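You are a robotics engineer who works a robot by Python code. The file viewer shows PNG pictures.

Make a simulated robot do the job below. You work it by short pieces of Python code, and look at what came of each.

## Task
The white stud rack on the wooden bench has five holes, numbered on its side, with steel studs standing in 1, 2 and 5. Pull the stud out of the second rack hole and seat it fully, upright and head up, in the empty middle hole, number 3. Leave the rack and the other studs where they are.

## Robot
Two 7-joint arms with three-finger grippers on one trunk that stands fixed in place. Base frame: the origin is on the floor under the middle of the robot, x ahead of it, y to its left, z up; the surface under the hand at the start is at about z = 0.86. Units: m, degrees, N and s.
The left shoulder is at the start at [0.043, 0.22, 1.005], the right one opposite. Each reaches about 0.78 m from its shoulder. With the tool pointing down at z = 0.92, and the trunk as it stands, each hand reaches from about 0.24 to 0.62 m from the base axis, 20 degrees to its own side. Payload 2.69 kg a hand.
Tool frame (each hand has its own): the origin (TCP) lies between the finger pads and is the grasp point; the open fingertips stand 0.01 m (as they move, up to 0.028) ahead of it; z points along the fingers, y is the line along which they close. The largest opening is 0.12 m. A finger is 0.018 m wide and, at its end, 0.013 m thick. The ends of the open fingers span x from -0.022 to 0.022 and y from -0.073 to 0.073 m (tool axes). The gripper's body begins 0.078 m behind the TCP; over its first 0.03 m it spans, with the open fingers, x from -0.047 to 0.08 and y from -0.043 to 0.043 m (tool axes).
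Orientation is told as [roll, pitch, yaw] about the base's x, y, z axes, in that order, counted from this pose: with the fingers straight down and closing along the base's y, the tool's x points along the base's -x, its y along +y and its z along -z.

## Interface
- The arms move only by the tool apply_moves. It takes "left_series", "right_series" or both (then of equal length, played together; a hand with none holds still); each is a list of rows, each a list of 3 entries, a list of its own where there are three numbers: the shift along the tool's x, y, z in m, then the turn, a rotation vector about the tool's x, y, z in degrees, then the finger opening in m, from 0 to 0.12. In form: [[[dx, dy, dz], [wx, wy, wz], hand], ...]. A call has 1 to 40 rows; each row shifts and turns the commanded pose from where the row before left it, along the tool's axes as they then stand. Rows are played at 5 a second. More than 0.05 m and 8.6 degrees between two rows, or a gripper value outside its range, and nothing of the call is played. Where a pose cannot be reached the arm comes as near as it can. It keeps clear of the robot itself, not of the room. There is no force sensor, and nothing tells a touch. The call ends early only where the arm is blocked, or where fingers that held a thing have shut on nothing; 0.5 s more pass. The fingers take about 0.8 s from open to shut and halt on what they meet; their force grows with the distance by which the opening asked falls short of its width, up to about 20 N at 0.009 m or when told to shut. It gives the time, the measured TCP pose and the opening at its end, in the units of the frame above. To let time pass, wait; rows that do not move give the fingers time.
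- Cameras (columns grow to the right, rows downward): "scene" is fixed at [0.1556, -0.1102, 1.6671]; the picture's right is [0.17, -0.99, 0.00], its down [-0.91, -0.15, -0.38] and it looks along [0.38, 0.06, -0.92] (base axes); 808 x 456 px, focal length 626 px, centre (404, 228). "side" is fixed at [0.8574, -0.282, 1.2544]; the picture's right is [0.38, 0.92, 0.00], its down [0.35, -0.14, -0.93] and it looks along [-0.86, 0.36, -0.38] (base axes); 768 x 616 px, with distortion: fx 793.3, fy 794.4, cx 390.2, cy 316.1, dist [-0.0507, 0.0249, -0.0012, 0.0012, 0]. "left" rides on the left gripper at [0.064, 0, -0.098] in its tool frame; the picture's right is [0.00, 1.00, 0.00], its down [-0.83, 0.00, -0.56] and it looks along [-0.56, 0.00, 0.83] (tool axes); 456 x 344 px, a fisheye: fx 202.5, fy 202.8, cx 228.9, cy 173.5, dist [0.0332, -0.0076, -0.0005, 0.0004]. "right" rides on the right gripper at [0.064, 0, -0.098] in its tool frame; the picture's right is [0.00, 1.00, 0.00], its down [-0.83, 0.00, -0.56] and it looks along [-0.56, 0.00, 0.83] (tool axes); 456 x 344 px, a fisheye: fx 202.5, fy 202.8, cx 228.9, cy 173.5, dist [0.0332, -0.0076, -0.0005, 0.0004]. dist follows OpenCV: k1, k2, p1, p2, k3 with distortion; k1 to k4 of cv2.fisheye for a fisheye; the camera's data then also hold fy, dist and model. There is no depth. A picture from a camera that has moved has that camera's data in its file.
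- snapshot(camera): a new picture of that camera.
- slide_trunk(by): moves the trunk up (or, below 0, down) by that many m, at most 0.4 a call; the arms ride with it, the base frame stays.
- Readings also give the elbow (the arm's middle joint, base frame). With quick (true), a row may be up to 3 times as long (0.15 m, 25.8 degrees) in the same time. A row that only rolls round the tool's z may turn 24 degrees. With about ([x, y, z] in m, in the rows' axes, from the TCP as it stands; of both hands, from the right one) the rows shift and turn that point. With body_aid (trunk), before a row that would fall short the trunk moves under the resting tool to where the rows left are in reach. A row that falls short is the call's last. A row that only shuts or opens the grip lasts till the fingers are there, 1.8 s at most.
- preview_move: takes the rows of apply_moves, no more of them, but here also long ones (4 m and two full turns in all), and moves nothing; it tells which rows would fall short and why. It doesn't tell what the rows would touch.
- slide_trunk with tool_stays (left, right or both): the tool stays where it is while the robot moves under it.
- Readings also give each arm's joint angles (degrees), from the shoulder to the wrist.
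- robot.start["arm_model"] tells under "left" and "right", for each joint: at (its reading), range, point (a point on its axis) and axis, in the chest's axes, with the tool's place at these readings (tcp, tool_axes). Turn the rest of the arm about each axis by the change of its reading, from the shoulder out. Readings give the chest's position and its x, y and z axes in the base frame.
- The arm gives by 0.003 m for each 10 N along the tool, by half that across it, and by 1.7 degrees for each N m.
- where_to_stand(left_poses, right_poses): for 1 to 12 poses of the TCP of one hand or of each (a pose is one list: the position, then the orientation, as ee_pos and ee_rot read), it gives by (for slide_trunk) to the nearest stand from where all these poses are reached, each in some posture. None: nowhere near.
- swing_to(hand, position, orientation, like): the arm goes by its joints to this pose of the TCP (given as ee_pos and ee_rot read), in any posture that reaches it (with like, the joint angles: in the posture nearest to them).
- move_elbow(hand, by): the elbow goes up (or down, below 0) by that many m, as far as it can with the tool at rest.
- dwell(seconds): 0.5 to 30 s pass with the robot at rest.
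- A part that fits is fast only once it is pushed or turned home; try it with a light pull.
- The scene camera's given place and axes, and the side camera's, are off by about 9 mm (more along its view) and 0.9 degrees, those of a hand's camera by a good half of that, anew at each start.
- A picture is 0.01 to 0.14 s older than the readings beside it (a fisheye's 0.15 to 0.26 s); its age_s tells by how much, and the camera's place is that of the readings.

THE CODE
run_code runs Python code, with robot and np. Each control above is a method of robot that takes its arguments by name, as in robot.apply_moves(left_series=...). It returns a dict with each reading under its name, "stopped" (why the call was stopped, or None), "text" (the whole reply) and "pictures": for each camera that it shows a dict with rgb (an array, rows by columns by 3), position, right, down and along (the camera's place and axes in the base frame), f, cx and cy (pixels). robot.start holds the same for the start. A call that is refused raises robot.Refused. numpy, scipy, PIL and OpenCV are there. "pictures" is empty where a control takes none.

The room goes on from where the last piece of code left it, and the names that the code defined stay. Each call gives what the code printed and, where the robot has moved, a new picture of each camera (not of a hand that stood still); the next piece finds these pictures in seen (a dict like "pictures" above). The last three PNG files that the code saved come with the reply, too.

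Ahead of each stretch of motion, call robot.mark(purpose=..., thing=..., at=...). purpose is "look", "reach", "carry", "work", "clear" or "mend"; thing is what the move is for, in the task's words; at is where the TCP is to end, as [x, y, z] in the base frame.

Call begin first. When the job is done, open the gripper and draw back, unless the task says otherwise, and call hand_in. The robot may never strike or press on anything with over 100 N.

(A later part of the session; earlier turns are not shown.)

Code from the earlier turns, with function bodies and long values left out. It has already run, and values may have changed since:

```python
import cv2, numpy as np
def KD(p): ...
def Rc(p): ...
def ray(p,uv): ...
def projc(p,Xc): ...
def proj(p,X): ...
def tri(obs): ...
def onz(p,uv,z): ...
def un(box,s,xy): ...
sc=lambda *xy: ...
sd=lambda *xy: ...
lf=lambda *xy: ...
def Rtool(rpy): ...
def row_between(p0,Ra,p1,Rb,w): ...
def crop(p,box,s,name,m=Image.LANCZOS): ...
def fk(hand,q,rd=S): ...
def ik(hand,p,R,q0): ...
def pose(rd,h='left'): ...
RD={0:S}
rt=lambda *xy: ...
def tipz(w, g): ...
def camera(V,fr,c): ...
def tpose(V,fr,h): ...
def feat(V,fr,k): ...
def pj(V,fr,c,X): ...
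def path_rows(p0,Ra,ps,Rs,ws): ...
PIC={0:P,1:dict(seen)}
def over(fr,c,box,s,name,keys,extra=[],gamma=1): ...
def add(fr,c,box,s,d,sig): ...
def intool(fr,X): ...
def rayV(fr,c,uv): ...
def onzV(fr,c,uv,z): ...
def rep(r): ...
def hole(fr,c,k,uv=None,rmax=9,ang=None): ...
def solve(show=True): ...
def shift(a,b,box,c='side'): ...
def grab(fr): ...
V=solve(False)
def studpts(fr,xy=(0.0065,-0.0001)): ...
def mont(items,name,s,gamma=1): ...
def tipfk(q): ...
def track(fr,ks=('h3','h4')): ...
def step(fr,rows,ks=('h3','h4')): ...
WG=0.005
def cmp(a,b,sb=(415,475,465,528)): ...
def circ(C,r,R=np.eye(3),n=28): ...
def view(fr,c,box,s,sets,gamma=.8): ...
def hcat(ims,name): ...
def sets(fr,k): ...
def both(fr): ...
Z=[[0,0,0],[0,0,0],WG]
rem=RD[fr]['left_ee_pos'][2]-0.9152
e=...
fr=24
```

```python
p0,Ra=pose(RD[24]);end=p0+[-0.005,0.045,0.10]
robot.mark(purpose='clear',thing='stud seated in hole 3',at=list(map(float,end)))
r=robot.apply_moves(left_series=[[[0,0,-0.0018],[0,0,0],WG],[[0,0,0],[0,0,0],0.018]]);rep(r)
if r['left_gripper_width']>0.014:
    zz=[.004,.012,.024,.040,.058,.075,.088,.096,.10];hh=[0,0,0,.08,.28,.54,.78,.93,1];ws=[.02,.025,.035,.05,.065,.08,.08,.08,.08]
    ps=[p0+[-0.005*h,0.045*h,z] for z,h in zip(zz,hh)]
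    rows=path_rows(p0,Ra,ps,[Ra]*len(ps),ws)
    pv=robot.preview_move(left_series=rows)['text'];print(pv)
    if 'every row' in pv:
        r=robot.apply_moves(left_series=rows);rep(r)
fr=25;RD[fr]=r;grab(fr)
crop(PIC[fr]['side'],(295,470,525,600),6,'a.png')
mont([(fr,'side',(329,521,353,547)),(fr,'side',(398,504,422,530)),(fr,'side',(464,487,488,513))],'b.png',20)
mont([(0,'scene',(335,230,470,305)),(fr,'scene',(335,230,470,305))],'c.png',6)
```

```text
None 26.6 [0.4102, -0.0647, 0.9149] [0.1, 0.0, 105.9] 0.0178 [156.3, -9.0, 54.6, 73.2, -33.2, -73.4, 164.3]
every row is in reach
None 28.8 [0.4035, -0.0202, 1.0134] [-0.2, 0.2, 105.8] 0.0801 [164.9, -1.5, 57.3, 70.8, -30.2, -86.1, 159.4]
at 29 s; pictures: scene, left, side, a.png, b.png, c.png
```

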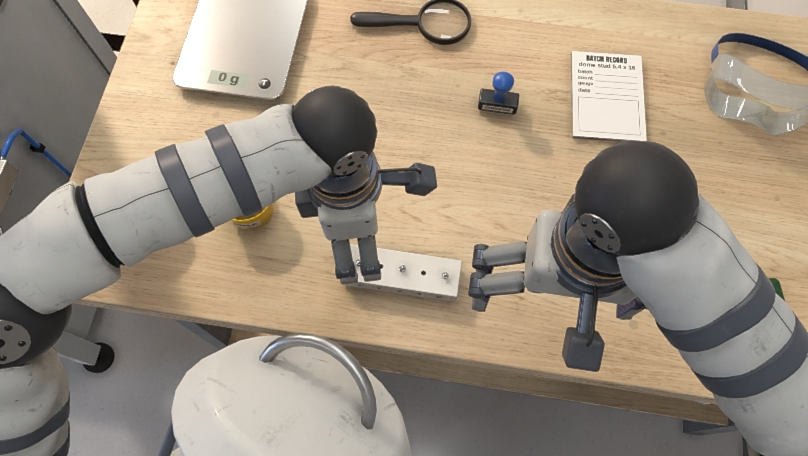

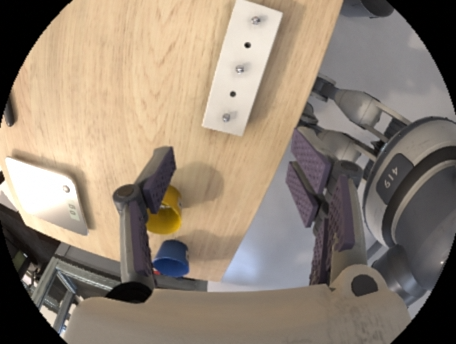

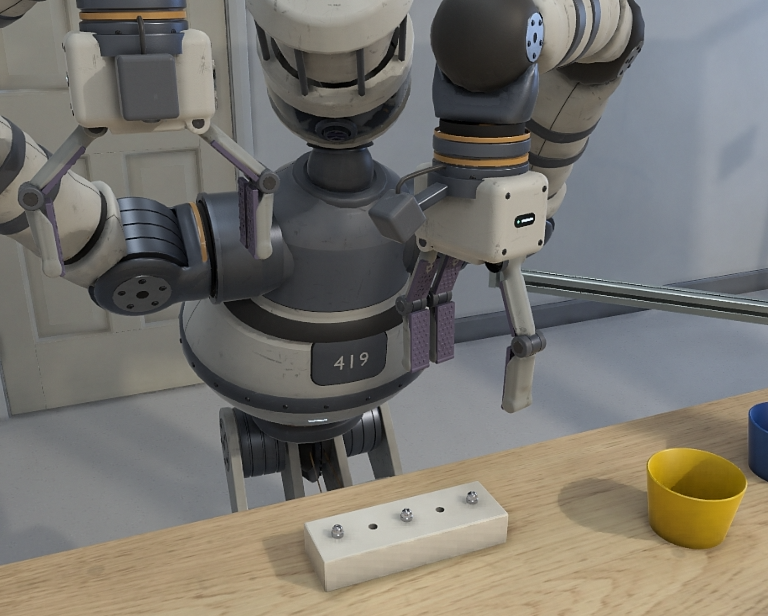

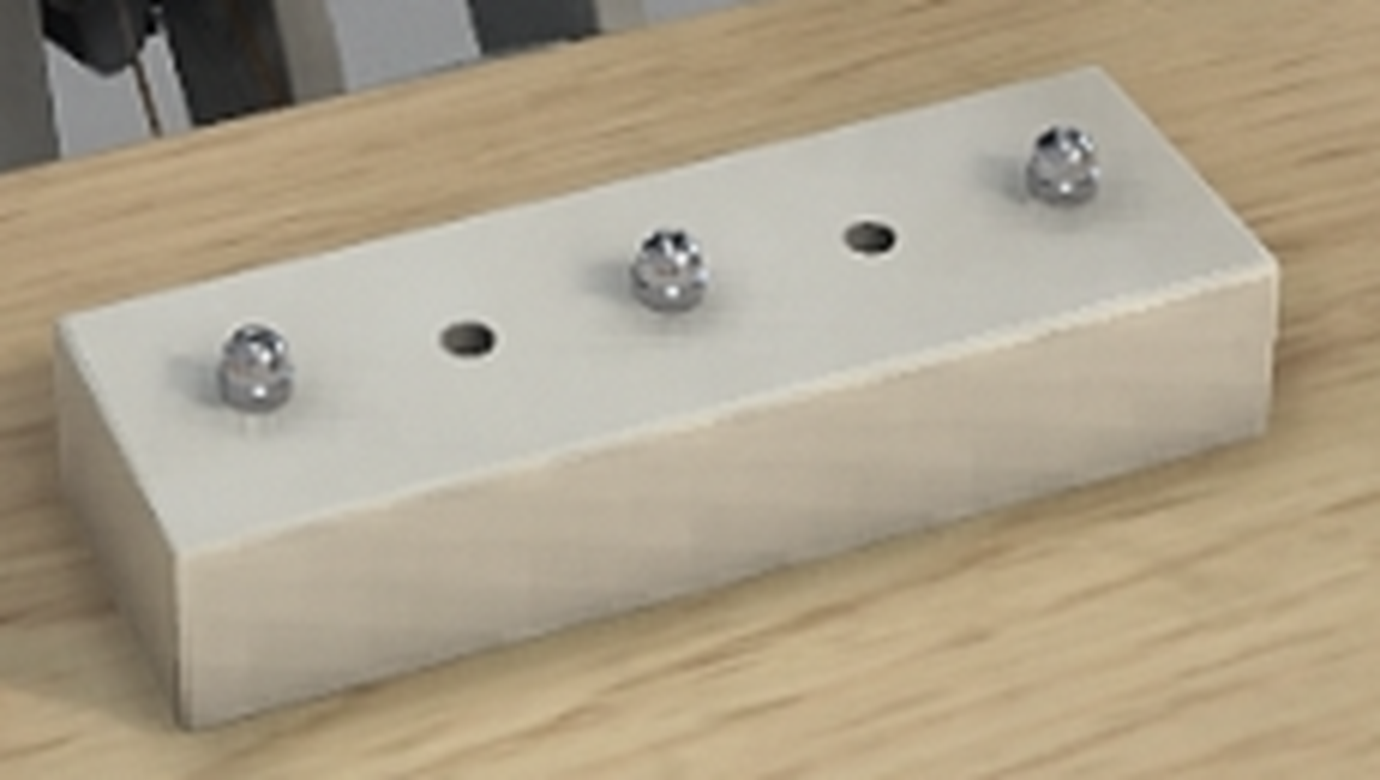

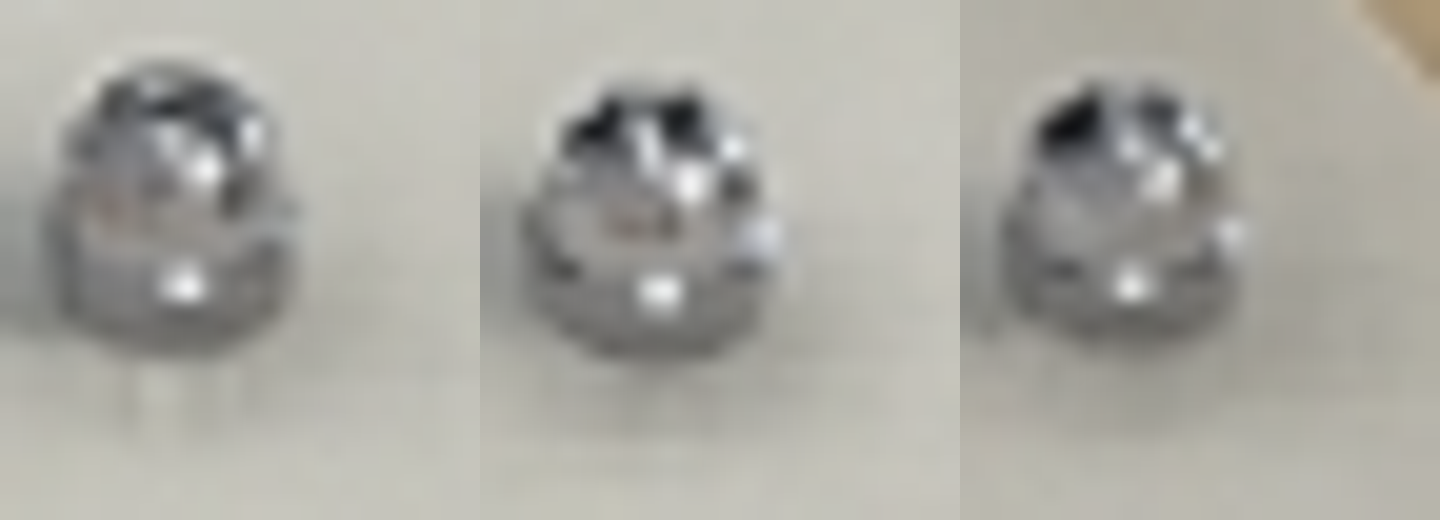

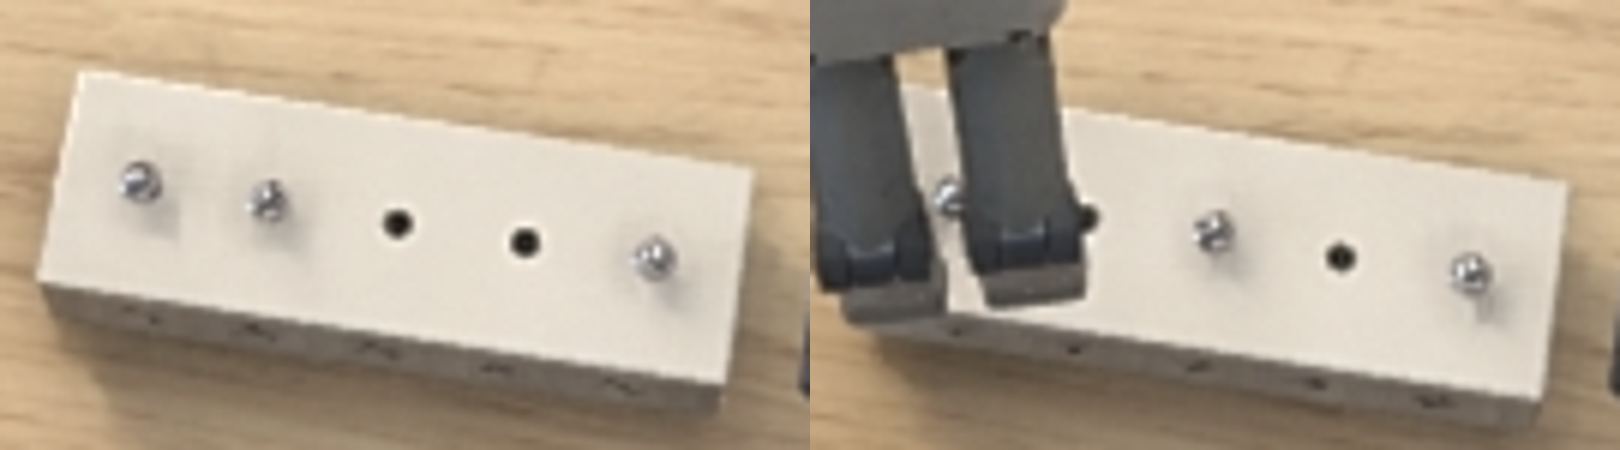

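```python
z=V['rack'][2]
h4=onzV(25,'side',hole(25,'side','h4',uv=np.array([372.7,526.1]))[0],z);h2=onzV(25,'side',hole(25,'side','h2',uv=np.array([439.6,509.2]))[0],z)
a4=onzV(0,'side',hole(0,'side','h4')[0],z);a3=onzV(0,'side',hole(0,'side','h3')[0],z)
print('rack shift mm',((h2+h4)/2-a3)*1000,'turn deg',np.degrees(np.arctan2(*(h2-h4)[:2])-np.arctan2(*(a3-a4)[:2])))
def triV(obs):
    A=np.zeros((3,3));b=np.zeros(3)
    for c,uv in obs:
        o,d=rayV(25,c,uv);M=np.eye(3)-np.outer(d,d);A+=M;b+=M@o
    return np.linalg.solve(A,b)
print('stud3',triV([('side',un((398,504),20,(170,222))),('scene',un((335,230),6,(1213-810,232)))]),'hole3',(h2+h4)/2)
print('stud5',triV([('side',un((329,521),20,(172,211))),('scene',un((335,230),6,(1471-810,273)))]))
```

```text
rack shift mm [-3.0756 -1.5788  0.    ] turn deg -0.17088367290393905
stud3 [ 0.4083 -0.0715  0.8898] hole3 [ 0.4079 -0.0711  0.8866]
stud5 [ 0.4077 -0.1272  0.8901]
at 29 s; pictures: none, as the robot has not moved
```

Request:
hand_in()

```text
Handed in.
```

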